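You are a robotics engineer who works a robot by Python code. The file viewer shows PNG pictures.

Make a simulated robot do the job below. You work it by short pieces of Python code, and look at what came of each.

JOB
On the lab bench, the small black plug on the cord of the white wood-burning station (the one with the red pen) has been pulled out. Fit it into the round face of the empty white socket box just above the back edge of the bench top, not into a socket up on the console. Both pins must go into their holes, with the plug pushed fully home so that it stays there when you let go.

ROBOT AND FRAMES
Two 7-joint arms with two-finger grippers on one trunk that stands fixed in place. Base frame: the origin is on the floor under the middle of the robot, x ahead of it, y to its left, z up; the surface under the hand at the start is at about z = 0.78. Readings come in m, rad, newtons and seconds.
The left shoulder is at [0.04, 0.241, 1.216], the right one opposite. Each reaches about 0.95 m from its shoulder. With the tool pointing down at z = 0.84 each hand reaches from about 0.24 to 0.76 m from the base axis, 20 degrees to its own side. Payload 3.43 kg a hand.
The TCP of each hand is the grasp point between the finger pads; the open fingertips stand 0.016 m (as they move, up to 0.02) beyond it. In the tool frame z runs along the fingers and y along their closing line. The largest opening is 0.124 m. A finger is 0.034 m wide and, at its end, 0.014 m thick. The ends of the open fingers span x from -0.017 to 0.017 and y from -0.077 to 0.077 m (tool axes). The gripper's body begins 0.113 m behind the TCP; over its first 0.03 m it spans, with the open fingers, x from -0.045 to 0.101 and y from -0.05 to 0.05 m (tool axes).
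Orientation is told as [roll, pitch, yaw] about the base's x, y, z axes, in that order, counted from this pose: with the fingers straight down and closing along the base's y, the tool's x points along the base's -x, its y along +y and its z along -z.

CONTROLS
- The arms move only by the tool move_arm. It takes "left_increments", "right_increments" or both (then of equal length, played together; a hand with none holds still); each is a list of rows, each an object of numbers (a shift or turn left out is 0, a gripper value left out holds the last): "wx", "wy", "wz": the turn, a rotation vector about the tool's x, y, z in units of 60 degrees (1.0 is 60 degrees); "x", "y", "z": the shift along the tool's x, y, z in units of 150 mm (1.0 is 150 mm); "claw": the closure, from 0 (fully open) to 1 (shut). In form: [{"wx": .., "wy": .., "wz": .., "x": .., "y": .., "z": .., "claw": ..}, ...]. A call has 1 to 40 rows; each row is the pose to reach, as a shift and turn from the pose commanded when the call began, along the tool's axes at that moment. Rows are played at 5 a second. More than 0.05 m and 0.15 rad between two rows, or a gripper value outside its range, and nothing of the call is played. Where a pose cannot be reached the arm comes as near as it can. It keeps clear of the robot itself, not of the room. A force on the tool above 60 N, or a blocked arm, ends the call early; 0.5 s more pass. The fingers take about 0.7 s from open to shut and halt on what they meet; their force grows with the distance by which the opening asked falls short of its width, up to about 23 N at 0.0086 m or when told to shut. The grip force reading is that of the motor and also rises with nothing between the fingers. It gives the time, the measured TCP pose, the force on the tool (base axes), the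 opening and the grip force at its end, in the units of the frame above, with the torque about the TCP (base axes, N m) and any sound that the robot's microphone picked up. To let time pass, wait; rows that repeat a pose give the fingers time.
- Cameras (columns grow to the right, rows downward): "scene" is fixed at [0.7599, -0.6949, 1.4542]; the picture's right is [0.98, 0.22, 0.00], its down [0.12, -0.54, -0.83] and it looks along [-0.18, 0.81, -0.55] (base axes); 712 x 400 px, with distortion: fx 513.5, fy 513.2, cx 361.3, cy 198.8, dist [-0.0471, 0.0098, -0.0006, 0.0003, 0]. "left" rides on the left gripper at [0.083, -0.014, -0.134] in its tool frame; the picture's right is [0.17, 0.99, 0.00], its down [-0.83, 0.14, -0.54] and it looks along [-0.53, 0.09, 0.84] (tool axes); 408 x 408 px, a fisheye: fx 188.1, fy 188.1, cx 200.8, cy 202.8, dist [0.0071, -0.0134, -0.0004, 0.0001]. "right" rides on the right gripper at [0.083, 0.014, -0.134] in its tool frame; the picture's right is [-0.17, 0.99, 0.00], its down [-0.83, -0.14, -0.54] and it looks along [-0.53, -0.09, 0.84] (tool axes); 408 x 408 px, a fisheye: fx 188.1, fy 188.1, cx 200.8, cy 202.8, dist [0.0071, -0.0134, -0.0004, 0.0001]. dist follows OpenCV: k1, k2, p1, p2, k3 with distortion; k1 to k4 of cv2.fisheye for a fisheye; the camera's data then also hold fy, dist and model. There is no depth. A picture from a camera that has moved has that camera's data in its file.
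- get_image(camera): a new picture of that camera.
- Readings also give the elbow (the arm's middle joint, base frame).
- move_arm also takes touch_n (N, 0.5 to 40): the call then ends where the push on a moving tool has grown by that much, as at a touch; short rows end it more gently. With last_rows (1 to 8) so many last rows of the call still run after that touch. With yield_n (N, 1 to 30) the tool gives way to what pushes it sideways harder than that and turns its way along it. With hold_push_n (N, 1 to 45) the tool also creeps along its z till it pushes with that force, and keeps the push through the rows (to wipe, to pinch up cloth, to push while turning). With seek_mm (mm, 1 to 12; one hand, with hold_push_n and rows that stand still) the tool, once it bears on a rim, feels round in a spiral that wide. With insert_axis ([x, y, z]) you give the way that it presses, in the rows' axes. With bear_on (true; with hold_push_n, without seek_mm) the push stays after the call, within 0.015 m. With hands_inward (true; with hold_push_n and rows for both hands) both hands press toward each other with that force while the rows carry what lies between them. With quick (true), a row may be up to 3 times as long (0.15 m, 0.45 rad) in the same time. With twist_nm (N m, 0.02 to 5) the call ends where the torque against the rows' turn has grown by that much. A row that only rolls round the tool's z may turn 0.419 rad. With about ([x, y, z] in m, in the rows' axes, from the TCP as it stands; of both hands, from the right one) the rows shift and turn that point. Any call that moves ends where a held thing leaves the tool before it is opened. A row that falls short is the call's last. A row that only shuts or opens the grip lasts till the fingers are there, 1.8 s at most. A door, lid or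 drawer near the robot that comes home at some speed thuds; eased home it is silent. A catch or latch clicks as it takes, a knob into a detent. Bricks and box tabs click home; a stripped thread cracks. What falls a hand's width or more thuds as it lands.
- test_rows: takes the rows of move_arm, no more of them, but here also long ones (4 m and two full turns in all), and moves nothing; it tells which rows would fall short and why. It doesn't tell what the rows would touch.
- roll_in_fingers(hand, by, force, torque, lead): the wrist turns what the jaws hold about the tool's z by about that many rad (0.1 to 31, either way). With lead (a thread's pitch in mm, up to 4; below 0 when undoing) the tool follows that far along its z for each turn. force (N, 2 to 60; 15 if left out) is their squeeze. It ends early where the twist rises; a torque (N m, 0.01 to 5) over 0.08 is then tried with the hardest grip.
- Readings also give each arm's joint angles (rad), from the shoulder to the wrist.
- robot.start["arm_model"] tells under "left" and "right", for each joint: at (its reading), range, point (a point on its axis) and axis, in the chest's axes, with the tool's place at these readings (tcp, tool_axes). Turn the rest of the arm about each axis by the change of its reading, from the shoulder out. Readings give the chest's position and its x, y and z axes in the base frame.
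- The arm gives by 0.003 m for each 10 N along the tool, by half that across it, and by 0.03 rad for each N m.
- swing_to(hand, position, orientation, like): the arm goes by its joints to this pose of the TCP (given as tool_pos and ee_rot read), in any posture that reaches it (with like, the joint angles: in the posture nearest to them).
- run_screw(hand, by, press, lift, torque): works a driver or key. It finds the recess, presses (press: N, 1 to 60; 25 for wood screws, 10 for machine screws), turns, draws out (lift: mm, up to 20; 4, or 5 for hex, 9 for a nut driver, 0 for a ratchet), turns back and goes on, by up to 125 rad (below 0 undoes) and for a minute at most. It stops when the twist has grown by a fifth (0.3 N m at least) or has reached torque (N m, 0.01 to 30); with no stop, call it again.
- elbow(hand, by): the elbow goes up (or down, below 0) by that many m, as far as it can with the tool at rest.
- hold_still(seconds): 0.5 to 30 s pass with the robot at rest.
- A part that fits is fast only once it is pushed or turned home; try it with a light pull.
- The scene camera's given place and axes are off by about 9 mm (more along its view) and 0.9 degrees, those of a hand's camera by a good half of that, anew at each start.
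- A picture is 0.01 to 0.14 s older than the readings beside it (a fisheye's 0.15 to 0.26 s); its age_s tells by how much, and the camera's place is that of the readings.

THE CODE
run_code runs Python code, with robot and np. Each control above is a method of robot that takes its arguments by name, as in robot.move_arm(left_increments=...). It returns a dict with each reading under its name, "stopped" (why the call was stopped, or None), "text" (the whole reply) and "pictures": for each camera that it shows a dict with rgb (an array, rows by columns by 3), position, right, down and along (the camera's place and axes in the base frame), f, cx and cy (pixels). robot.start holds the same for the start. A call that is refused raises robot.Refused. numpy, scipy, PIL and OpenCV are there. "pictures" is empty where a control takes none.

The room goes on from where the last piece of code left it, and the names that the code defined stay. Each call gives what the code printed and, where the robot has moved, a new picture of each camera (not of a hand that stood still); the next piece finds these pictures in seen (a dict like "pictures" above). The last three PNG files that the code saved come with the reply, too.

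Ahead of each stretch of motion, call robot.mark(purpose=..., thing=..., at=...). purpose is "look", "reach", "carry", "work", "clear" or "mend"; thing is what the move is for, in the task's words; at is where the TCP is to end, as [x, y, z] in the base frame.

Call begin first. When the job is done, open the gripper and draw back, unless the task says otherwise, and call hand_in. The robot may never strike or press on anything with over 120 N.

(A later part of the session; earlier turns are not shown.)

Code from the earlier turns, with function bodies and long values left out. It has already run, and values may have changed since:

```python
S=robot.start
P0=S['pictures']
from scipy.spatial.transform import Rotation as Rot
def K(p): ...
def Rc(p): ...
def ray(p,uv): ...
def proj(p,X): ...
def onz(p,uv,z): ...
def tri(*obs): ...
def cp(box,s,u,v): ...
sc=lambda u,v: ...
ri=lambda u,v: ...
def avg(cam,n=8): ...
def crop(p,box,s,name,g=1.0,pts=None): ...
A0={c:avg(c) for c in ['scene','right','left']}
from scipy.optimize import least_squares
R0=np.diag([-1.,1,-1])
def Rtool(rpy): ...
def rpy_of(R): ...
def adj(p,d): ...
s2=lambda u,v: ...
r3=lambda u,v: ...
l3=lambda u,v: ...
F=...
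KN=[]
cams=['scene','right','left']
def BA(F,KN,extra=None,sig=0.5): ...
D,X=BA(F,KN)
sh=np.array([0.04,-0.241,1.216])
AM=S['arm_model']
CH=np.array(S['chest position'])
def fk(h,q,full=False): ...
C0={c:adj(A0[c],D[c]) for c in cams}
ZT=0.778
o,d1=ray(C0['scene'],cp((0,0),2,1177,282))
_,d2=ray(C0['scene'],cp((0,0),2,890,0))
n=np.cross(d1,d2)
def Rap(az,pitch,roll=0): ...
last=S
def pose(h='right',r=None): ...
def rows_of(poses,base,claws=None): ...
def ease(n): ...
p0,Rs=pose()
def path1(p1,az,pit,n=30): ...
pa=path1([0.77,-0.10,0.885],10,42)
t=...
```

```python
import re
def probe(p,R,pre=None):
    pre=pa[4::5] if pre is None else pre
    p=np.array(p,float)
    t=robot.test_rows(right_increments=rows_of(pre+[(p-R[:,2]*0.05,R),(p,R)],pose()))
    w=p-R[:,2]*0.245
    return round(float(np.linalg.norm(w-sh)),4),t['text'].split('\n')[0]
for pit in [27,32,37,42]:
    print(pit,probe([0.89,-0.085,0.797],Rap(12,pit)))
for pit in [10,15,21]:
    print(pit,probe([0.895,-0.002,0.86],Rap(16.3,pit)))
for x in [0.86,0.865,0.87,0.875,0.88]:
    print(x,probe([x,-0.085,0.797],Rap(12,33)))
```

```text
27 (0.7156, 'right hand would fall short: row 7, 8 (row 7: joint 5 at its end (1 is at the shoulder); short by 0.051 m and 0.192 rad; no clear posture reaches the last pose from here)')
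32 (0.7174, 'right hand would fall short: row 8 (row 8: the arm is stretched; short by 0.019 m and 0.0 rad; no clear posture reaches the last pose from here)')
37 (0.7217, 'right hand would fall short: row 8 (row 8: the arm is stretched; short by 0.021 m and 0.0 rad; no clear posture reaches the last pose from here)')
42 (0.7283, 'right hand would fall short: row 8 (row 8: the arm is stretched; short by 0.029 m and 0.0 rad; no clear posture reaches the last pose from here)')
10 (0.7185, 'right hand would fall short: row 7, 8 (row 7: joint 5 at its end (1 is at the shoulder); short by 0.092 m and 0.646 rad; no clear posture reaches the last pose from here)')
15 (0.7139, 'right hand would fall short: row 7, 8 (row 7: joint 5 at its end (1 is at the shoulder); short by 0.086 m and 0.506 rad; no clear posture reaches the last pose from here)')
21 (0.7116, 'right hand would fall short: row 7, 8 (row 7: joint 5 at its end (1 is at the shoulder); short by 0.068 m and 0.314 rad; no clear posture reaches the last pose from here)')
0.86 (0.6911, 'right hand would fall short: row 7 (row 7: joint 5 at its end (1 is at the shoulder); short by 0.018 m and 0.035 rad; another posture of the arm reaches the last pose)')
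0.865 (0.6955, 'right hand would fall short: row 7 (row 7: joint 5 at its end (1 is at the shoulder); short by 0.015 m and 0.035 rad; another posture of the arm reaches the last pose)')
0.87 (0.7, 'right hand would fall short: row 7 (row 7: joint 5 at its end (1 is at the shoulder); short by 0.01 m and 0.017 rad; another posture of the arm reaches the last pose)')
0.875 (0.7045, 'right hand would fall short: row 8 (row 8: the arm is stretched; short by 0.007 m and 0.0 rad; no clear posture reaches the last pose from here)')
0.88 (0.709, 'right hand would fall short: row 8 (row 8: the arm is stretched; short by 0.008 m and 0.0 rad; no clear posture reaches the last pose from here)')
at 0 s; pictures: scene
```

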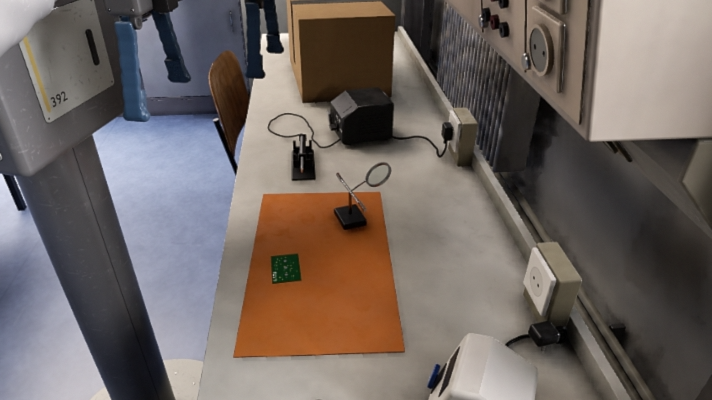

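```python
RG=np.array(AM['right']['range'])
def swivel(q):
    _,_,pts=fk('right',q,True); a=pts[5]-pts[1]; a/=np.linalg.norm(a); e=pts[3]-pts[1]; e-=a*(e@a)
    rgt=np.cross(a,[0,0,1]); rgt/=np.linalg.norm(rgt); up=np.cross(rgt,a)
    return np.degrees(np.arctan2(e@up,e@rgt))
def ik(p,R,q0,sw=None):
    def f(q):
        pp,RR=fk('right',q); r=np.r_[(pp-p)*5,Rot.from_matrix(RR.T@R).as_rotvec()]
        return np.r_[r,np.radians(swivel(q)-sw)*.1,(q-q0)*1e-4] if sw is not None else np.r_[r,(q-q0)*3e-3]
    o=least_squares(f,q0); return o.x,np.linalg.norm(o.fun[:6])
qs=np.array(S['right_joint angles']); print(swivel(qs))
q=qs.copy()
for i,(p,R) in enumerate(pa):
    q,e=ik(p,R,q)
    if i%5==4: print(q.round(2),round(swivel(q)))
qa=q
for name,p,R in [('pre',[0.77,-0.10,0.885],Rap(10,42)),('cord',[0.858,-0.09,0.797],Rap(14,38)),('preins25',[0.83,-0.023,0.86],Rap(16.3,25)),('ins25',[0.875,-0.009,0.86],Rap(16.3,25)),('preins15',[0.83,-0.023,0.86],Rap(16.3,15)),('ins15',[0.875,-0.009,0.86],Rap(16.3,15)),('grasp',[0.74,-0.05,0.815],Rap(10,70))]:
    for sw in [-60,-20,20,60]:
        out=[]
        for br in [1,-1]:
            best=None
            for j5 in [-2,0,2]:
                q0=qa.copy(); q0[4]=j5; q0[5]=0.6*br; q0[6]=qa[6]-(qa[4]-j5)
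                q,e=ik(np.array(p),R,q0,sw)
                if e<1e-3 and q[5]*br>0: best=(q+np.pi)%(2*np.pi)-np.pi;break
            out.append(None if best is None else best.round(2))
        print(name,sw,*out)
```

```text
-1.0579456617540612
[ 1.88  0.59 -1.3   2.12 -2.02  2.25 -2.1 ] -2
[ 1.76  0.6  -1.32  2.06 -2.28  2.19 -1.64] -5
[ 1.53  0.59 -1.28  1.97 -2.59  2.07 -1.1 ] -11
[ 1.23  0.54 -1.15  1.82 -2.89  1.86 -0.56] -21
[ 0.97  0.41 -0.96  1.58 -3.09  1.56 -0.11] -35
[ 0.83  0.27 -0.78  1.34 -3.17  1.27  0.19] -47
pre -60 [ 0.75  0.17 -0.59  1.34  3.    1.32  0.02] [ 0.75  0.17 -0.58  1.34  0.59 -1.32 -2.38]
pre -20 [ 1.09  0.42 -1.26  1.34 -2.93  1.11  0.58] [ 1.09  0.42 -1.26  1.34  0.81 -1.11 -1.96]
pre 20 [ 1.53  0.4  -2.    1.34 -2.65  0.8   1.18] [ 1.53  0.4  -2.    1.34  0.91 -0.8  -1.55]
pre 60 [ 1.84  0.11 -2.65  1.34 -2.62  0.46  1.96] [ 1.84  0.11 -2.65  1.34  0.75 -0.46 -0.95]
cord -60 [ 0.98 -0.02 -0.61  0.48 -2.87  0.57 -0.05] [ 0.98 -0.02 -0.6   0.48  0.56 -0.57 -2.9 ]
cord -20 [ 1.1   0.07 -1.29  0.48 -2.47  0.45  0.32] [ 1.1   0.07 -1.29  0.48  0.9  -0.45 -2.6 ]
cord 20 [ 1.26  0.06 -1.98  0.48 -2.04  0.29  0.66] [ 1.26  0.06 -1.98  0.48  1.25 -0.29 -2.34]
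cord 60 [ 1.37 -0.05 -2.66  0.48 -1.44  0.09  0.84] [ 1.37 -0.05 -2.66  0.48  1.75 -0.09 -2.26]
preins25 -60 [ 0.79  0.04 -0.67  0.96  3.06  0.61  0.3 ] [ 0.79  0.04 -0.67  0.96  0.23 -0.61 -2.53]
preins25 -20 [ 1.05  0.2  -1.33  0.96  3.08  0.58  0.99] [ 1.05  0.2  -1.33  0.96  0.23 -0.58 -1.86]
preins25 20 [ 1.36  0.17 -2.02  0.96  3.06  0.55  1.72] [ 1.36  0.17 -2.02  0.96  0.2  -0.55 -1.14]
preins25 60 [ 1.57 -0.04 -2.66  0.96  3.01  0.53  2.47] [ 1.57 -0.04 -2.66  0.96  0.14 -0.53 -0.4 ]
ins25 -60 [ 0.99 -0.1  -0.66  0.5  -3.08  0.36  0.28] [ 0.99 -0.1  -0.66  0.5   0.24 -0.36 -2.68]
ins25 -20 [ 1.13 -0.02 -1.33  0.5  -2.98  0.32  0.9 ] [ 1.13 -0.02 -1.33  0.5   0.32 -0.32 -2.08]
ins25 20 [ 1.29 -0.03 -2.01  0.5  -2.97  0.27  1.62] [ 1.29 -0.03 -2.    0.5   0.3  -0.27 -1.39]
ins25 60 [ 1.4  -0.14 -2.67  0.5  -3.11  0.23  2.47] [ 1.4  -0.14 -2.67  0.5   0.14 -0.23 -0.56]
preins15 -60 [ 0.74  0.04 -0.68  0.93  2.78  0.36  0.68] [ 0.74  0.04 -0.68  0.93 -0.18 -0.36 -2.28]
preins15 -20 [ 0.99  0.2  -1.34  0.93  2.57  0.51  1.49] [ 0.99  0.2  -1.34  0.93 -0.32 -0.51 -1.4 ]
preins15 20 [ 1.29  0.16 -2.03  0.93  2.6   0.66  2.07] [ 1.29  0.16 -2.03  0.93 -0.2  -0.66 -0.74]
preins15 60 [ 1.5  -0.05 -2.68  0.93  2.75  0.77  2.57] [ 1.5  -0.05 -2.68  0.93  0.01 -0.77 -0.17]
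ins15 -60 [ 0.95 -0.11 -0.67  0.45  2.38  0.12  1.21] [ 0.95 -0.11 -0.67  0.45 -0.7  -0.12 -1.87]
ins15 -20 [ 1.07 -0.03 -1.34  0.45  2.3   0.26  1.91] [ 1.07 -0.03 -1.34  0.45 -0.71 -0.26 -1.1 ]
ins15 20 [ 1.22 -0.05 -2.02  0.45  2.49  0.38  2.35] [ 1.22 -0.05 -2.02  0.45 -0.46 -0.38 -0.6 ]
ins15 60 [ 1.32 -0.15 -2.69  0.45  2.76  0.45  2.76] [ 1.32 -0.15 -2.69  0.45 -0.16 -0.45 -0.16]
grasp -60 [ 0.98 -0.04 -0.65  0.83  3.06  1.62 -0.16] [ 0.98 -0.04 -0.65  0.83  0.88 -1.62 -2.33]
grasp -20 [ 1.2   0.11 -1.3   0.83 -2.57  1.39  0.16] [ 1.2   0.11 -1.3   0.83  1.36 -1.39 -2.19]
grasp 20 [ 1.46  0.09 -1.98  0.83 -1.87  1.05  0.38] [ 1.46  0.09 -1.98  0.83  1.83 -1.05 -2.2 ]
grasp 60 [ 1.66 -0.08 -2.63  0.83 -1.04  0.73  0.33] [ 1.66 -0.08 -2.63  0.83  2.48 -0.73 -2.44]
at 0 s; pictures: none, as the robot has not moved
```

```python
ppre=np.array([0.775,-0.085,0.875]); Rpre=Rap(13,33)
qg,e=ik(ppre,Rpre,np.array([1.53,0.4,-2.,1.34,0.91,-0.8,-1.55]),10); print(qg,e)
for s in np.linspace(0,1,13):
    p,R,pts=fk('right',qs+(qg-qs)*s,True)
    u=(ppre-p0)/np.linalg.norm(ppre-p0); dv=p-p0; dv-=u*(dv@u)
    print(round(s,2),p,'z',R[:,2].round(2),'cam',(p+R@[.101,0,-.134]).round(3),'wrist',pts[5].round(3),'elb',pts[3].round(2),round(np.linalg.norm(dv),3))
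```

```text
[ 1.3622  0.432  -1.8387  1.3523  0.5365 -0.7912 -1.4562] 1.1128969895588e-08
0.0 [ 0.3263 -0.0936  1.1806] z [ 0. -0. -1.] cam [ 0.226 -0.105  1.315] wrist [ 0.326 -0.093  1.426] elb [ 0.34 -0.41  1.33] 0.001
0.08 [ 0.3252 -0.052   1.1674] z [-0.15  0.15 -0.98] cam [ 0.246 -0.086  1.311] wrist [ 0.361 -0.088  1.407] elb [ 0.35 -0.41  1.32] 0.043
0.17 [ 0.3246 -0.0066  1.1625] z [-0.29  0.32 -0.9 ] cam [ 0.266 -0.063  1.31 ] wrist [ 0.395 -0.084  1.384] elb [ 0.36 -0.41  1.3 ] 0.088
0.25 [0.3315 0.0398 1.1666] z [-0.39  0.49 -0.78] cam [ 0.291 -0.037  1.31 ] wrist [ 0.427 -0.081  1.357] elb [ 0.36 -0.4   1.29] 0.133
0.33 [0.3523 0.0837 1.177 ] z [-0.42  0.67 -0.61] cam [ 0.323 -0.012  1.312] wrist [ 0.456 -0.08   1.327] elb [ 0.37 -0.4   1.27] 0.177
0.42 [0.3914 0.1207 1.1876] z [-0.37  0.82 -0.43] cam [0.365 0.011 1.312] wrist [ 0.483 -0.081  1.293] elb [ 0.37 -0.39  1.26] 0.217
0.5 [0.449  0.1459 1.1907] z [-0.24  0.93 -0.27] cam [0.418 0.027 1.305] wrist [ 0.507 -0.083  1.256] elb [ 0.37 -0.39  1.24] 0.25
0.58 [0.5208 0.155  1.1793] z [-0.02  0.99 -0.16] cam [0.478 0.036 1.289] wrist [ 0.527 -0.087  1.217] elb [ 0.38 -0.39  1.22] 0.269
0.67 [0.5987 0.1445 1.1485] z [ 0.22  0.97 -0.12] cam [0.543 0.032 1.26 ] wrist [ 0.544 -0.093  1.177] elb [ 0.38 -0.38  1.21] 0.266
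0.75 [0.6722 0.113  1.0976] z [ 0.47  0.87 -0.15] cam [0.605 0.016 1.217] wrist [ 0.557 -0.1    1.135] elb [ 0.38 -0.38  1.19] 0.238
0.83 [0.7309 0.0615 1.03  ] z [ 0.67  0.7  -0.26] cam [ 0.658 -0.012  1.162] wrist [ 0.566 -0.109  1.093] elb [ 0.38 -0.37  1.17] 0.181
0.92 [ 0.7666 -0.0063  0.9528] z [ 0.79  0.46 -0.4 ] cam [ 0.697 -0.051  1.099] wrist [ 0.572 -0.119  1.05 ] elb [ 0.38 -0.37  1.15] 0.099
1.0 [ 0.775 -0.085  0.875] z [ 0.82  0.19 -0.54] cam [ 0.719 -0.098  1.033] wrist [ 0.575 -0.131  1.008] elb [ 0.38 -0.37  1.14] 0.0
at 0 s; pictures: none, as the robot has not moved
```

```python
def lin(a,b,n,e=True):
    (pa_,Ra),(pb,Rb)=a,b; rv=Rot.from_matrix(Ra.T@Rb).as_rotvec()
    return [(pa_+(np.array(pb)-pa_)*s,Ra@Rot.from_rotvec(rv*s).as_matrix()) for s in (ease(n) if e else np.arange(1,n+1)/n)]
for pm,Rm in [([0.66,-0.05,1.0],Rap(35,52,-60)),([0.70,-0.05,0.97],Rap(38,40,-30))]:
    pm=np.array(pm); pth=lin(pose(),(pm,Rm),26); q=qs.copy()
    print('angle',Rot.from_matrix(Rs.T@Rm).magnitude())
    for p,R in pth: q,e=ik(p,R,q)
    print(q.round(2),swivel(q)); print(robot.test_rows(right_increments=rows_of(pth,pose()))['text'])
    for s in np.linspace(0,1,7):
        p,R,pts=fk('right',q+(qg-q)*s,True)
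        print(round(s,2),p,'z',R[:,2].round(2),'cam',(p+R@[.101,0,-.134]).round(3),'wrist',pts[5].round(3))
```

```text
angle 1.7023742585355532
[ 1.16  0.51 -1.07  1.7  -2.62  1.53 -1.07] -25.999922720788167
every row is in reach
0.0 [ 0.66 -0.05  1.  ] z [ 0.5   0.35 -0.79] cam [ 0.575 -0.003  1.137] wrist [ 0.536 -0.136  1.193]
0.17 [0.6136 0.041  0.9912] z [ 0.28  0.66 -0.69] cam [0.539 0.027 1.141] wrist [ 0.545 -0.122  1.161]
0.33 [0.5928 0.1009 1.0146] z [ 0.17  0.87 -0.46] cam [0.537 0.034 1.158] wrist [ 0.552 -0.112  1.128]
0.5 [0.6226 0.1211 1.039 ] z [ 0.26  0.94 -0.23] cam [0.57  0.024 1.165] wrist [ 0.558 -0.108  1.096]
0.67 [0.6916 0.0953 1.0273] z [ 0.52  0.84 -0.15] cam [ 0.625 -0.002  1.147] wrist [ 0.564 -0.11   1.064]
0.83 [0.7573 0.0227 0.9656] z [ 0.77  0.57 -0.28] cam [ 0.681 -0.043  1.1  ] wrist [ 0.569 -0.118  1.035]
1.0 [ 0.775 -0.085  0.875] z [ 0.82  0.19 -0.54] cam [ 0.719 -0.098  1.033] wrist [ 0.575 -0.131  1.008]
angle 2.179803724989696
[ 0.91  0.46 -0.84  1.63 -2.67  1.26 -0.69] -38.39047046171371
every row is in reach
0.0 [ 0.7  -0.05  0.97] z [ 0.6   0.47 -0.64] cam [ 0.632 -0.039  1.123] wrist [ 0.552 -0.166  1.127]
0.17 [0.6549 0.049  0.9866] z [ 0.41  0.76 -0.5 ] cam [0.593 0.005 1.136] wrist [ 0.555 -0.138  1.109]
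0.33 [0.633  0.1034 1.0184] z [ 0.31  0.91 -0.29] cam [0.582 0.015 1.152] wrist [ 0.557 -0.119  1.089]
0.5 [0.6549 0.1156 1.0379] z [ 0.39  0.91 -0.12] cam [0.602 0.006 1.154] wrist [ 0.559 -0.108  1.067]
0.67 [0.7094 0.0876 1.019 ] z [ 0.6   0.79 -0.11] cam [ 0.642 -0.015  1.133] wrist [ 0.562 -0.106  1.045]
0.83 [0.7615 0.0189 0.9571] z [ 0.79  0.54 -0.28] cam [ 0.686 -0.049  1.09 ] wrist [ 0.567 -0.114  1.025]
1.0 [ 0.775 -0.085  0.875] z [ 0.82  0.19 -0.54] cam [ 0.719 -0.098  1.033] wrist [ 0.575 -0.131  1.008]
at 0 s; pictures: scene
```

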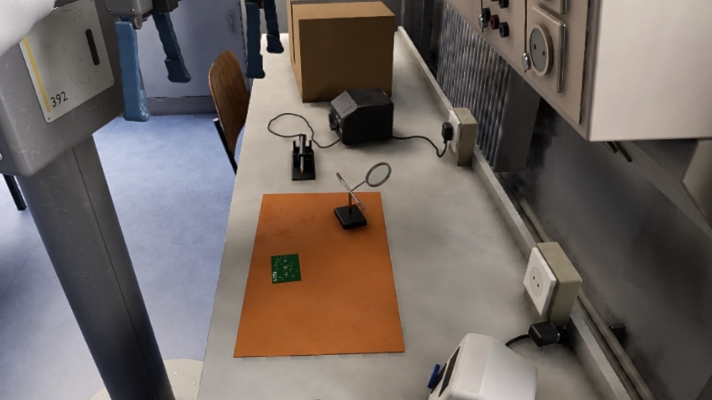

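```python
cmd=pose()
LOG=[]
def show(r):
    p,R=pose(r=r); z=R[:,2]
    print('t',r['t'],'stop',r['stopped'],'p',p,'az %.1f pit %.1f ytilt %.1f'%(np.degrees(np.arctan2(z[1],z[0])),np.degrees(-np.arcsin(z[2])),np.degrees(np.arcsin(R[2,1]))),'F',r['right_force'],'T',r['right_wrist_torque'],'gap',r['right_finger_gap'],'gf',r['right_gripper_force'],'q',r['right_joint angles'],'sw %.0f'%swivel(np.array(r['right_joint angles'])))
    for l in r['text'].split('\n'):
        if not re.match(r'(t:|left_|right_|chest|at \d)',l): print('  >',l)
def go(poses,claws=None,check=True,**kw):
    global last,cmd
    rows=rows_of(poses,cmd,claws)
    if check:
        t=robot.test_rows(right_increments=rows)['text']
        if 'every row' not in t: print('NOT MOVED',t); return None
    r=robot.move_arm(right_increments=rows,**kw); last=r; LOG.append(r)
    cmd=(np.array(poses[-1][0]),poses[-1][1]) if (not r['stopped'] and 'hold_push_n' not in kw and 'yield_n' not in kw) else pose()
    show(r); return r
tgt=[0.785,-0.09,0.875]
pa=path1(tgt,13,46,29)
robot.mark(purpose='reach',thing='cord of the small black plug',at=tgt)
r=go(pa,[0.76*s for s in ease(29)])
if r:
    A1={c:avg(c) for c in ['scene','right']}; M1=pose()
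    crop(A1['right'],(120,70,290,220),7,'a.png',0.65)
    crop(A1['scene'],(380,200,620,400),5,'b.png',0.7)
```

```text
t 6.8 stop None p [ 0.7849 -0.0916  0.8754] az 13.0 pit 45.9 ytilt 0.0 F [0.2, 0.3, 0.3] T [0.0, 0.02, 0.01] gap 0.0285 gf 0.1 q [1.169, 0.372, -1.342, 1.201, -2.728, 1.035, 0.49] sw -15
  > right joints allow a turn about the tool's z of: [2.618, -4.363]
at 7 s; pictures: scene, right, a.png, b.png
```

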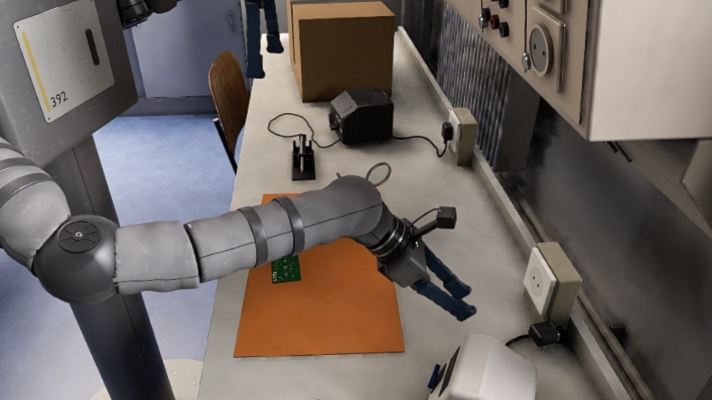

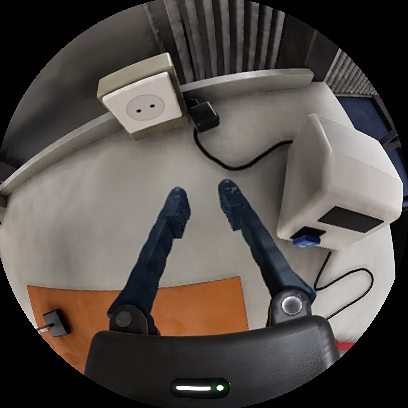

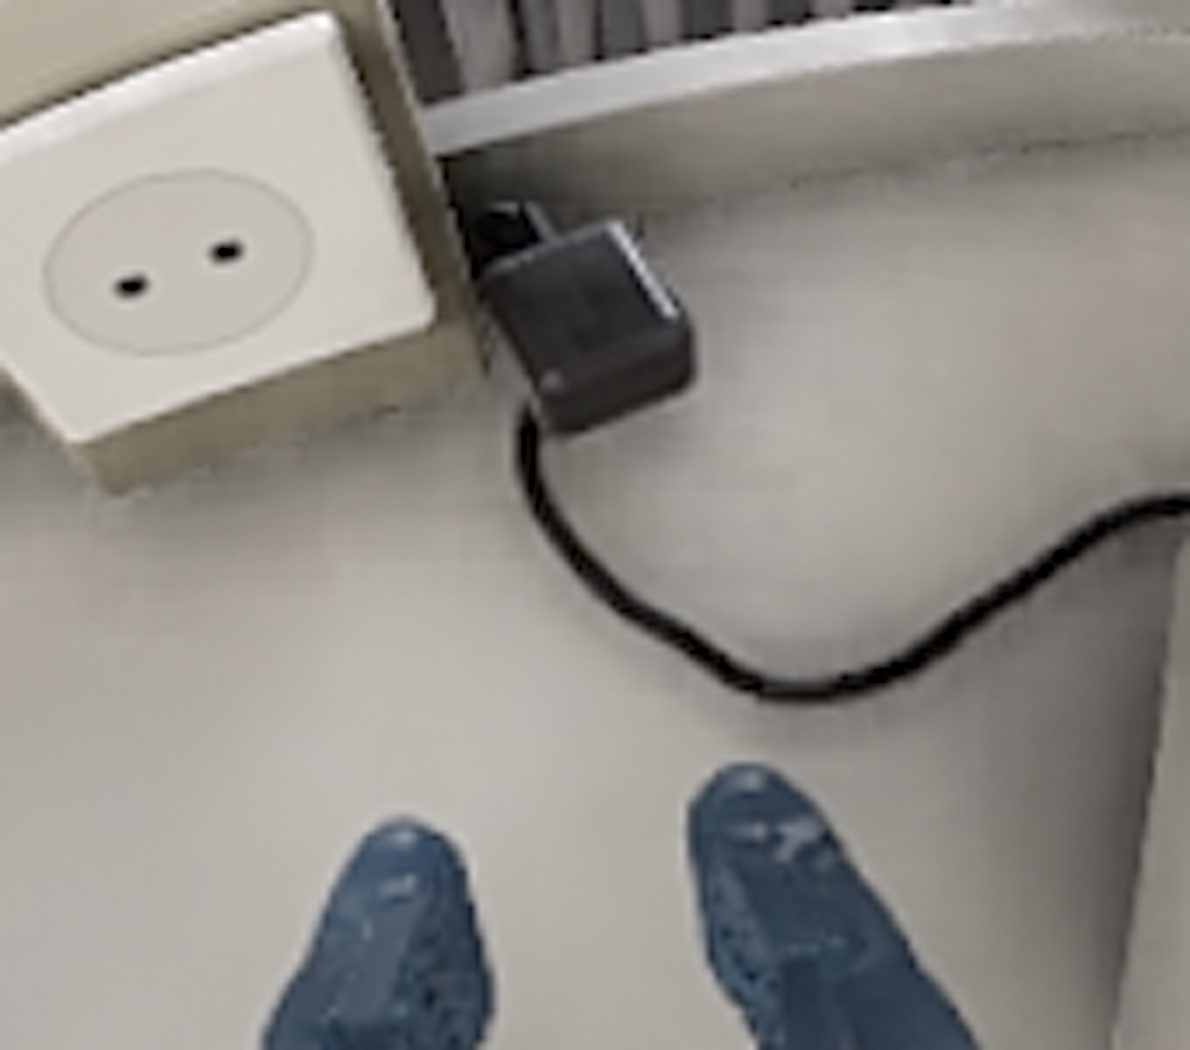

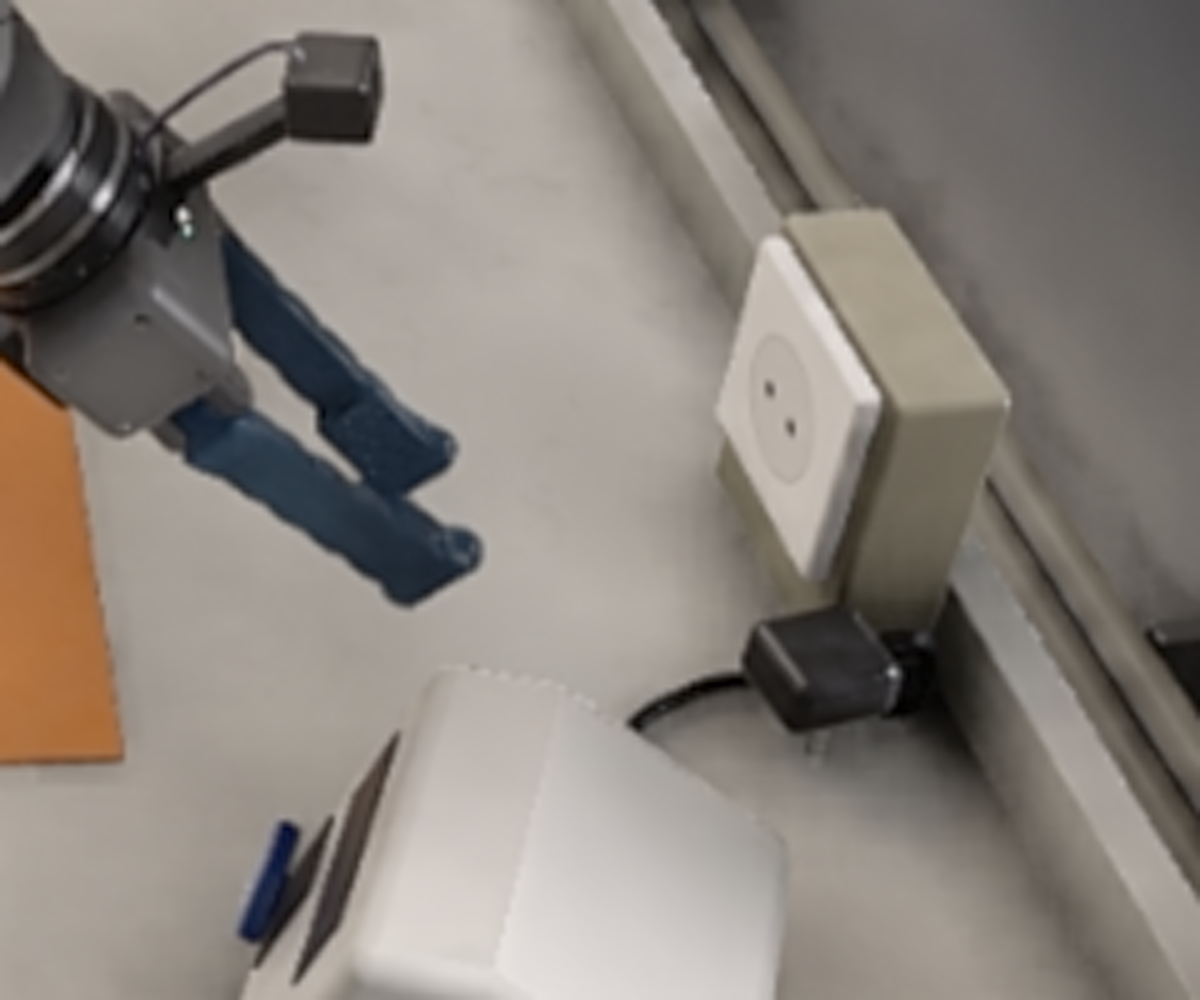

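```python
def blob(p,uv,r=3):
    g=p['f32'].mean(2); uv=np.array(uv,float)
    for _ in range(3):
        u,v=np.round(uv).astype(int); w=g[v-r:v+r+1,u-r:u+r+1]; bg=np.median(w); w=np.clip(bg-w-0.15*(bg-w.min()),0,None)
        yy,xx=np.mgrid[v-r:v+r+1,u-r:u+r+1]; uv=np.array([(w*xx).sum(),(w*yy).sum()])/w.sum()
    return uv
r7=lambda u,v:('right',A1['right'],cp((120,70),7,u,v))
F['hL'].append(r7(131,286)); F['hR'].append(r7(226,251))
for n in ['hL','hR']: F[n]=[(c,p,blob(p,uv,2 if p is A0['right'] else 4)) if 'f32' in p else (c,A0[c],blob(A0[c],uv)) for c,p,uv in F[n]]
crop(A1['right'],(0,0,408,408),3,'a.png',0.75)
p,R=M1
crop(adj(A1['scene'],D['scene']),(430,270,490,330),16,'b.png',0.6,[p+R@[x,y,0.02] for x in(-.017,.017) for y in (-.028,-.0143,.0143,.028)])
crop(adj(A1['right'],D['right']),(150,165,270,255),9,'c.png',0.6,[p+R@[x,y,0.02] for x in(-.017,.017) for y in (-.028,-.0143,.0143,.028)])
```

```text
at 7 s; pictures: a.png, b.png, c.png
```

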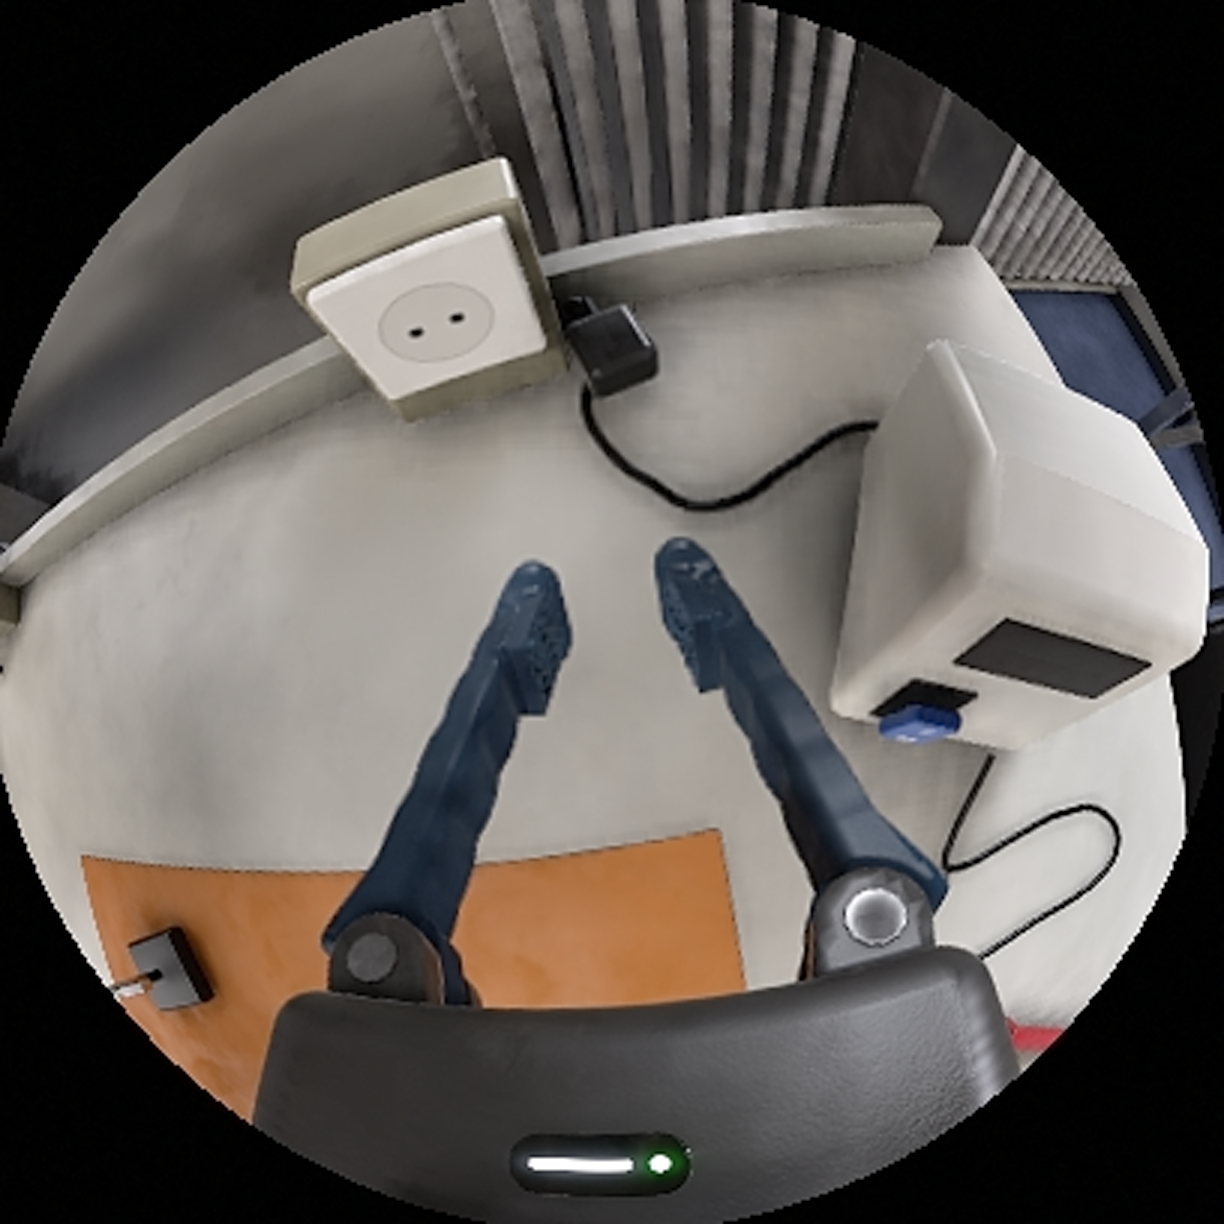

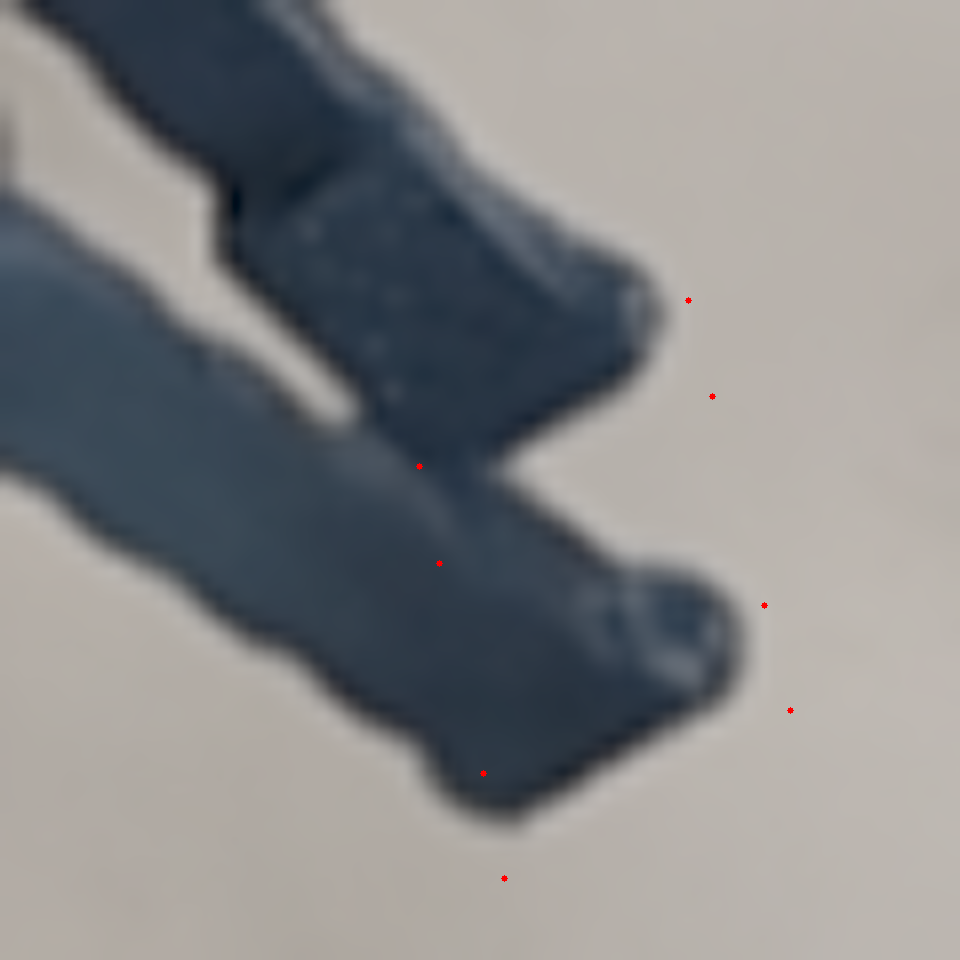

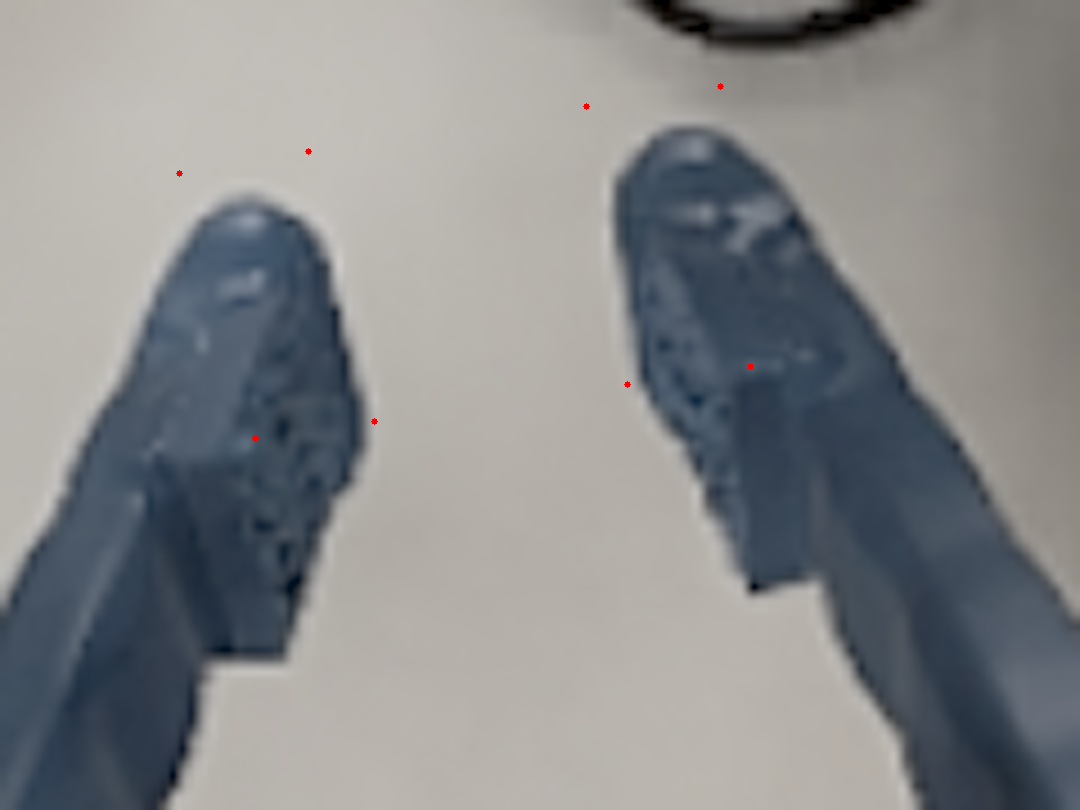

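```python
q3=lambda u,v:('right',A1['right'],cp((0,0),3,u,v))
F['m2'].append(q3(719,828)); F['m4'].append(q3(80,856)); F['boxBL'].append(r7(110,496)); F['plug'].append(r7(585,300))
F['tc2']=[q3(973,246),('right',A0['right'],cp((140,220),8,228,538))]
p,R=M1
KN=KN[:6]
for Y,uv in [([.010,-.0213,.012],(678,637)),([-.010,-.0213,.012],(492,757)),([.010,.0213,.012],(598,320))]: KN.append((p+R@Y,('scene',A1['scene'],cp((430,270),16,*uv)),0.7))
for Y,uv in [([.010,-.0213,.012],(688,197)),([.010,.0213,.012],(255,268))]: KN.append((p+R@Y,('right',A1['right'],cp((150,165),9,*uv)),0.7))
D,X=BA(F,KN,lambda X:[(X['tc2'][2]-X['tc'][2])/0.001,(X['hL'][2]-X['hR'][2])/0.0005])
C0={c:adj(A0[c],D[c]) for c in cams}; C1={c:adj(A1[c],D[c]) for c in A1}
from scipy.ndimage import map_coordinates
def trace(p,pts,n=60,w=3):
    pts=np.array(pts,float); s=np.r_[0,np.cumsum(np.linalg.norm(np.diff(pts,axis=0),axis=1))]; t=np.linspace(0,s[-1],n)
    c=np.c_[np.interp(t,s,pts[:,0]),np.interp(t,s,pts[:,1])]; g=p['f32'].mean(2); tg=np.gradient(c,axis=0); tg/=np.linalg.norm(tg,axis=1)[:,None]; out=[];W=[]
    for a,b in zip(c,tg):
        nn=np.array([-b[1],b[0]]); o=np.linspace(-w,w,41); v=map_coordinates(g,[a[1]+o*nn[1],a[0]+o*nn[0]],order=1); bg=min(v[0],v[-1]); ww=np.clip((bg+v.min())/2-v+1e-6,0,None)
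        out.append(a+nn*(ww*o).sum()/ww.sum()); W.append((ww>0).sum()*2*w/40)
    return np.array(out),np.median(W)
t1,w1=trace(A1['right'],[cp((120,70),7,*u) for u in [(530,415),(528,470),(560,540),(620,600),(690,645),(750,685),(810,695),(890,675),(960,625),(1040,570),(1110,522),(1185,502)]],22,5)
t0,_=trace(A0['right'],[cp((190,250),16,*u) for u in [(-40,268),(0,245),(130,160),(225,130),(300,148),(370,180),(430,220),(455,260),(452,280)]],200,2.5)
tl,_=trace(A0['left'],[cp((20,180),8,*u) for u in [(500,465),(550,450),(610,428),(660,447),(690,472)]],200,2.5)
ts,ws=trace(A0['scene'],[cp((500,305),12,*u) for u in [(90,475),(170,420),(260,382),(335,370)]],100,4)
print('\nwidths',w1,ws)
CORD=[]
for uv in t1:
    o=[]
    for P,T in [(C0['right'],t0),(C0['left'],tl),(C0['scene'],ts)]:
        zs=np.arange(0.77,0.82,0.0005); e=[np.linalg.norm(T-proj(P,onz(C1['right'],uv,z)),axis=1).min() for z in zs]; i=np.argmin(e); o.append((round(float(zs[i]),4),round(float(e[i]),1)))
    CORD.append(onz(C1['right'],uv,o[0][0])); print(CORD[-1],o)
```

```text
cost 263.5174744648861 {'scene': array([-0.0029, -0.0016,  0.0075, -0.0045, -0.0015, -0.0204]), 'right': array([-0.0031,  0.0012, -0.0091,  0.0054, -0.0028,  0.0096]), 'left': array([-0.0021,  0.0005, -0.004 ,  0.0036, -0.0005, -0.0044])}
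m1 [ 0.4439 -0.2129  0.7874] [0.0013 0.0014 0.0026] [(-0.2, -0.0), (0.4, 0.3), (-0.3, 0.1)]
m2 [ 0.7075 -0.1359  0.7876] [0.0014 0.001  0.0026] [(0.3, 0.5), (-0.0, -0.2), (0.4, 0.1), (-0.1, 0.3)]
m3 [0.3096 0.243  0.7874] [0.0017 0.0024 0.0026] [(0.2, -0.2), (-0.4, -0.1), (0.0, -0.1)]
m4 [0.5736 0.3202 0.7874] [0.002  0.0025 0.0026] [(-0.2, 0.0), (-0.3, 0.1), (0.0, -0.2), (-0.4, -0.2)]
p1 [ 0.4409 -0.0396  0.7885] [0.0017 0.0015 0.0027] [(-0.9, -0.0), (0.2, 1.7), (0.1, 0.3)]
p2 [ 0.4914 -0.0184  0.7885] [0.0012 0.0015 0.0027] [(0.1, -0.4), (-0.3, -0.2), (-0.2, 0.1)]
p3 [0.4607 0.0535 0.7894] [0.0013 0.0016 0.0027] [(0.1, 0.2), (0.2, -0.9), (-0.1, 0.2)]
p4 [0.4116 0.0331 0.7896] [0.0012 0.0018 0.0027] [(0.2, 0.5), (0.8, -0.1), (-0.1, -0.4)]
tc [ 0.5    -0.5221  0.7854] [0.003  0.0035 0.0031] [(0.0, 0.3), (0.0, -0.4)]
lens [0.5912 0.193  0.9126] [0.0017 0.0021 0.0025] [(-0.0, 0.0), (0.0, 0.0)]
hL [0.8998 0.0057 0.8665] [0.0025 0.0019 0.0031] [(0.0, -0.1), (-0.2, -0.1), (-0.0, 0.0)]
hR [ 0.9059 -0.012   0.8665] [0.0025 0.0018 0.003 ] [(0.1, -0.1), (0.0, -0.2), (0.1, 0.0)]
plug [ 0.922  -0.071   0.8282] [0.0034 0.0026 0.0045] [(0.0, 0.0), (-0.4, -0.1), (-0.1, -0.0)]
boxBL [0.897  0.0431 0.7925] [0.0035 0.0039 0.0054] [(-0.1, -0.2), (-0.4, 0.3), (0.8, 0.4), (0.4, 0.2)]
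tc2 [ 1.0857 -0.3133  0.7854] [0.0046 0.0027 0.0032] [(0.0, -0.1), (0.0, -0.2)]
[1.1 0.3] [0.2 1.2] [1.2 1.1] [1.3 1.3] [ 1.  -0.1] [ 1.3 -1.3] [ -2.8 -16. ] [ -1.2 -17.3] [ 6.9 23.5] [-45.1   4.4] [ 48.4 -10.6] 
widths 3.5 3.2
[ 0.9159 -0.0553  0.794 ] [(0.794, 0.1), (0.8085, 12.0), (0.803, 7.1)]
[ 0.9068 -0.0558  0.791 ] [(0.791, 0.0), (0.8085, 10.2), (0.7935, 2.1)]
[ 0.8968 -0.0591  0.791 ] [(0.791, 0.0), (0.806, 8.3), (0.7905, 0.0)]
[ 0.8882 -0.0644  0.7905] [(0.7905, 0.1), (0.802, 6.2), (0.7905, 0.1)]
[ 0.8811 -0.0702  0.7895] [(0.7895, 0.1), (0.7975, 4.2), (0.7895, 0.1)]
[ 0.8747 -0.0769  0.789 ] [(0.789, 0.1), (0.793, 2.0), (0.791, 0.1)]
[ 0.8691 -0.0843  0.7895] [(0.7895, 0.0), (0.7885, 0.1), (0.7915, 0.7)]
[ 0.8665 -0.0918  0.786 ] [(0.786, 0.0), (0.789, 0.0), (0.7955, 4.3)]
[ 0.8599 -0.0993  0.79  ] [(0.79, 0.1), (0.7905, 0.1), (0.799, 8.1)]
[ 0.8566 -0.1066  0.7875] [(0.7875, 0.1), (0.7895, 0.1), (0.8035, 11.6)]
[ 0.8543 -0.1147  0.7885] [(0.7885, 0.1), (0.7905, 0.0), (0.81, 13.9)]
[ 0.8556 -0.123   0.7875] [(0.7875, 0.1), (0.789, 0.0), (0.817, 14.6)]
[ 0.858 -0.131  0.789] [(0.789, 0.0), (0.788, 0.0), (0.8195, 14.5)]
[ 0.863  -0.1389  0.7865] [(0.7865, 0.1), (0.7895, 0.0), (0.8195, 15.1)]
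[ 0.8688 -0.1461  0.7865] [(0.7865, 0.0), (0.788, 0.0), (0.8195, 16.4)]
[ 0.8753 -0.1531  0.7865] [(0.7865, 0.0), (0.789, 0.0), (0.8195, 18.9)]
[ 0.8816 -0.1604  0.7865] [(0.7865, 0.1), (0.7845, 0.0), (0.8195, 22.6)]
[ 0.8872 -0.1681  0.7875] [(0.7875, 0.0), (0.788, 0.0), (0.8195, 27.2)]
[ 0.8937 -0.1757  0.788 ] [(0.788, 0.0), (0.7885, 0.0), (0.8195, 32.3)]
[ 0.9004 -0.1837  0.788 ] [(0.788, 0.1), (0.7855, 0.0), (0.8195, 38.0)]
[ 0.9035 -0.192   0.791 ] [(0.791, 0.1), (0.7885, 0.0), (0.8195, 43.8)]
[ 0.9024 -0.1993  0.798 ] [(0.798, 2.0), (0.7915, 0.0), (0.8195, 49.6)]
at 7 s; pictures: none, as the robot has not moved
```

```python
p,R=M1
KN=KN[:6]
for Y,uv in [([.010,.0213,.012],(678,637)),([-.010,.0213,.012],(492,757)),([.010,-.0213,.012],(598,320))]: KN.append((p+R@Y,('scene',A1['scene'],cp((430,270),16,*uv)),0.8))
for Y,uv in [([.010,.0213,.012],(688,197)),([.010,-.0213,.012],(255,268))]: KN.append((p+R@Y,('right',A1['right'],cp((150,165),9,*uv)),0.8))
ex=lambda X:[(X['tc2'][2]-X['tc'][2])/0.001,(X['hL'][2]-X['hR'][2])/0.0005]
D,X=BA(F,KN,ex)
C0={c:adj(A0[c],D[c]) for c in cams}; C1={c:adj(A1[c],D[c]) for c in A1}
CORD=[];print()
for uv in t1:
    o=[]
    for P,T in [(C0['right'],t0),(C0['left'],tl),(C0['scene'],ts)]:
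        zs=np.arange(0.77,0.82,0.0005); e=[np.linalg.norm(T-proj(P,onz(C1['right'],uv,z)),axis=1).min() for z in zs]; i=np.argmin(e); o.append((round(float(zs[i]),4),round(float(e[i]),1)))
    CORD.append(onz(C1['right'],uv,o[0][0])); print(CORD[-1],o)
print('station top-front-left',tri((C0['scene'],cp((380,200),5,437,672)),(C1['right'],cp((0,0),3,985,560))))
print('station top-ridge-left',tri((C0['scene'],cp((380,200),5,563,695)),(C1['right'],cp((0,0),3,995,455))))
print('station back-left',tri((C0['scene'],cp((380,200),5,778,840)),(C1['right'],cp((0,0),3,940,345))))
for z in [0.785,0.80]: print(onz(C1['right'],cp((0,0),3,830,705),z),onz(C1['right'],cp((0,0),3,868,455),z))
for a,b in [((385,243),(550,380)),((580,195),(484,280)),((705,352),(618,222)),((488,388),(683,322))]: print('plug',tri((C0['scene'],cp((500,305),12,*a)),(C1['right'],cp((120,70),7,*b))))
```

```text
cost 18.421128209016302 {'scene': array([-0.0011,  0.    ,  0.0019, -0.0071,  0.0002, -0.0173]), 'right': array([-0.0016, -0.0023, -0.0035,  0.0032, -0.0034,  0.0118]), 'left': array([-0.0013, -0.    , -0.0011,  0.003 ,  0.0008, -0.0015])}
m1 [ 0.4444 -0.2131  0.7804] [0.0011 0.0013 0.0014] [(0.0, -0.2), (-0.0, 0.1), (-0.3, -0.0)]
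m2 [ 0.7109 -0.1362  0.7805] [0.0008 0.0008 0.0014] [(0.2, 0.3), (-0.2, 0.0), (0.4, 0.2), (-0.1, 0.3)]
m3 [0.3109 0.246  0.7804] [0.0016 0.002  0.0015] [(0.3, -0.1), (-0.1, -0.3), (-0.1, -0.1)]
m4 [0.5772 0.3234 0.7804] [0.0017 0.0019 0.0015] [(-0.3, -0.1), (-0.1, 0.2), (-0.1, -0.2), (-0.1, -0.3)]
p1 [ 0.4422 -0.0385  0.7817] [0.0016 0.0013 0.0016] [(-0.8, -0.0), (0.1, 1.6), (0.1, 0.2)]
p2 [ 0.4932 -0.0174  0.7816] [0.001  0.0014 0.0016] [(0.1, -0.4), (-0.4, -0.2), (-0.1, 0.1)]
p3 [0.4625 0.0549 0.7825] [0.0012 0.0015 0.0016] [(0.1, 0.3), (0.2, -0.9), (-0.1, 0.1)]
p4 [0.4131 0.0345 0.7828] [0.0012 0.0017 0.0018] [(0.3, 0.6), (0.8, -0.2), (-0.1, -0.4)]
tc [ 0.5006 -0.5218  0.7786] [0.0027 0.0033 0.0023] [(-0.0, 0.3), (0.2, -0.3)]
lens [0.5949 0.1951 0.9069] [0.0013 0.0019 0.0018] [(-0.1, 0.1), (0.0, 0.1)]
hL [0.9062 0.0069 0.8589] [0.0012 0.0014 0.0017] [(0.0, -0.0), (-0.1, 0.1), (-0.0, 0.0)]
hR [ 0.9123 -0.0111  0.859 ] [0.0013 0.0013 0.0017] [(0.0, 0.0), (0.1, -0.0), (0.0, 0.0)]
plug [ 0.9283 -0.0708  0.8202] [0.0026 0.0024 0.0038] [(-0.1, 0.1), (-0.5, 0.0), (-0.2, -0.1)]
boxBL [0.9032 0.0445 0.7842] [0.0029 0.004  0.0048] [(-0.2, -0.3), (-0.4, 0.4), (1.1, 0.4), (0.5, 0.1)]
tc2 [ 1.0903 -0.3146  0.7786] [0.0038 0.0025 0.0025] [(0.0, -0.1), (-0.0, -0.2)]
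[ 0.3 -1. ] [-1.1  0.1] [-0.5 -0.2] [-0.5  0.1] [ 0.6 -0.7] [ 0.5 -1.7] [-0.7  0. ] [ 0.5 -1.2] [-0.3  0.4] [-0.3  0.1] [ 0.8 -0.4] 
[ 0.9228 -0.0548  0.7845] [(0.7845, 0.1), (0.801, 12.0), (0.795, 6.9)]
[ 0.9135 -0.0553  0.7815] [(0.7815, 0.0), (0.801, 10.3), (0.785, 1.9)]
[ 0.903  -0.0587  0.782 ] [(0.782, 0.0), (0.7985, 8.4), (0.782, 0.1)]
[ 0.8949 -0.0639  0.7805] [(0.7805, 0.1), (0.7945, 6.3), (0.782, 0.1)]
[ 0.8871 -0.07    0.7805] [(0.7805, 0.0), (0.7905, 4.2), (0.7815, 0.1)]
[ 0.8811 -0.0767  0.779 ] [(0.779, 0.0), (0.786, 2.1), (0.7825, 0.0)]
[ 0.8749 -0.0843  0.7805] [(0.7805, 0.1), (0.7815, 0.0), (0.783, 0.9)]
[ 0.8722 -0.0919  0.777 ] [(0.777, 0.1), (0.7815, 0.1), (0.7875, 4.5)]
[ 0.8655 -0.0995  0.781 ] [(0.781, 0.0), (0.783, 0.0), (0.791, 8.3)]
[ 0.8621 -0.1069  0.7785] [(0.7785, 0.0), (0.782, 0.0), (0.7955, 11.8)]
[ 0.8597 -0.1151  0.7795] [(0.7795, 0.1), (0.783, 0.0), (0.802, 14.0)]
[ 0.8611 -0.1235  0.7785] [(0.7785, 0.1), (0.7815, 0.0), (0.8095, 14.7)]
[ 0.863  -0.1315  0.781 ] [(0.781, 0.0), (0.7795, 0.0), (0.8175, 14.4)]
[ 0.8683 -0.1396  0.778 ] [(0.778, 0.1), (0.781, 0.0), (0.8195, 13.8)]
[ 0.8742 -0.1469  0.778 ] [(0.778, 0.0), (0.7795, 0.0), (0.8195, 13.7)]
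[ 0.8805 -0.1539  0.7785] [(0.7785, 0.0), (0.779, 0.0), (0.8195, 15.2)]
[ 0.8869 -0.1613  0.7785] [(0.7785, 0.0), (0.776, 0.0), (0.8195, 18.2)]
[ 0.8924 -0.1691  0.7795] [(0.7795, 0.0), (0.779, 0.0), (0.8195, 22.4)]
[ 0.899  -0.1767  0.78  ] [(0.78, 0.1), (0.78, 0.0), (0.8195, 27.2)]
[ 0.9055 -0.1848  0.7805] [(0.7805, 0.1), (0.7765, 0.0), (0.8195, 32.5)]
[ 0.9089 -0.1933  0.783 ] [(0.783, 0.1), (0.7805, 0.0), (0.8195, 38.1)]
[ 0.9078 -0.2007  0.79  ] [(0.79, 2.2), (0.782, 0.0), (0.8195, 43.6)]
station top-front-left (array([ 0.8008, -0.1897,  0.9065]), [array([ 1.2333, -0.1323]), array([0.2076, 2.2021])])
station top-ridge-left (array([ 0.8323, -0.1947,  0.9105]), [array([-0.4979,  0.139 ]), array([-0.1509, -0.8456])])
station back-left (array([ 0.8959, -0.2026,  0.8772]), [array([-0.4117,  0.2027]), array([-0.1546, -0.5344])])
[ 0.7697 -0.181   0.785 ] [ 0.8937 -0.2011  0.785 ]
[ 0.769  -0.1767  0.8   ] [ 0.8855 -0.1957  0.8   ]
plug (array([ 0.9081, -0.066 ,  0.8197]), [array([-0.0228,  0.0161]), array([-0.0137, -0.0293])])
plug (array([ 0.9355, -0.049 ,  0.8182]), [array([ 0.0219, -0.0197]), array([0.0161, 0.028 ])])
plug (array([ 0.9499, -0.0762,  0.8201]), [array([ 0.1088, -0.0955]), array([0.0733, 0.1345])])
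plug (array([ 0.9203, -0.0917,  0.8227]), [array([ 0.2467, -0.1741]), array([0.1409, 0.3109])])
at 7 s; pictures: none, as the robot has not moved
```

```python
ZT=0.7785
Rg=Rap(15.5,32); sph=np.array([-0.010,0,0.012])
pg=np.array([0.8715,-0.0905,ZT+0.007])-Rg@sph; print(pg,np.linalg.norm(pg-Rg[:,2]*.245-sh))
def bez(P,Ra,Rb,n,rp=1.0):
    P=[np.array(x,float) for x in P]; rv=Rot.from_matrix(Ra.T@Rb).as_rotvec(); out=[]
    for s in ease(n):
        Q=P
        while len(Q)>1: Q=[a+(b-a)*s for a,b in zip(Q,Q[1:])]
        out.append((Q[0],Ra@Rot.from_rotvec(rv*s**rp).as_matrix()))
    return out
robot.mark(purpose='reach',thing='cord of the small black plug',at=pg.tolist())
r=go(bez([cmd[0],pg+[-0.005,0,0.045],pg+[0,0,0.008]],cmd[1],Rg,14,2.0))
def look():
    A={c:avg(c) for c in ['scene','right']}; return A,{c:adj(A[c],D[c]) for c in A},pose()
if r:
    A2,C2,M2=look()
    crop(C2['right'],(110,100,290,270),6,'a.png',0.65,[pg+Rg@(sph+[0,y,0]) for y in (-.021,0,.021)])
    crop(C2['scene'],(400,220,600,400),5,'b.png',0.7)
```

```text
[ 0.8668 -0.0918  0.8003] 0.695040916867438
t 10.0 stop None p [ 0.8662 -0.0926  0.8076] az 15.6 pit 32.0 ytilt -0.0 F [-1.1, 0.2, -0.2] T [-0.02, -0.01, -0.03] gap 0.0285 gf 0.0 q [1.058, 0.096, -1.18, 0.527, -2.604, 0.353, 0.372] sw -26
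  > right joints allow a turn about the tool's z of: [3.142, -5.061]
at 10 s; pictures: scene, right, a.png, b.png
```

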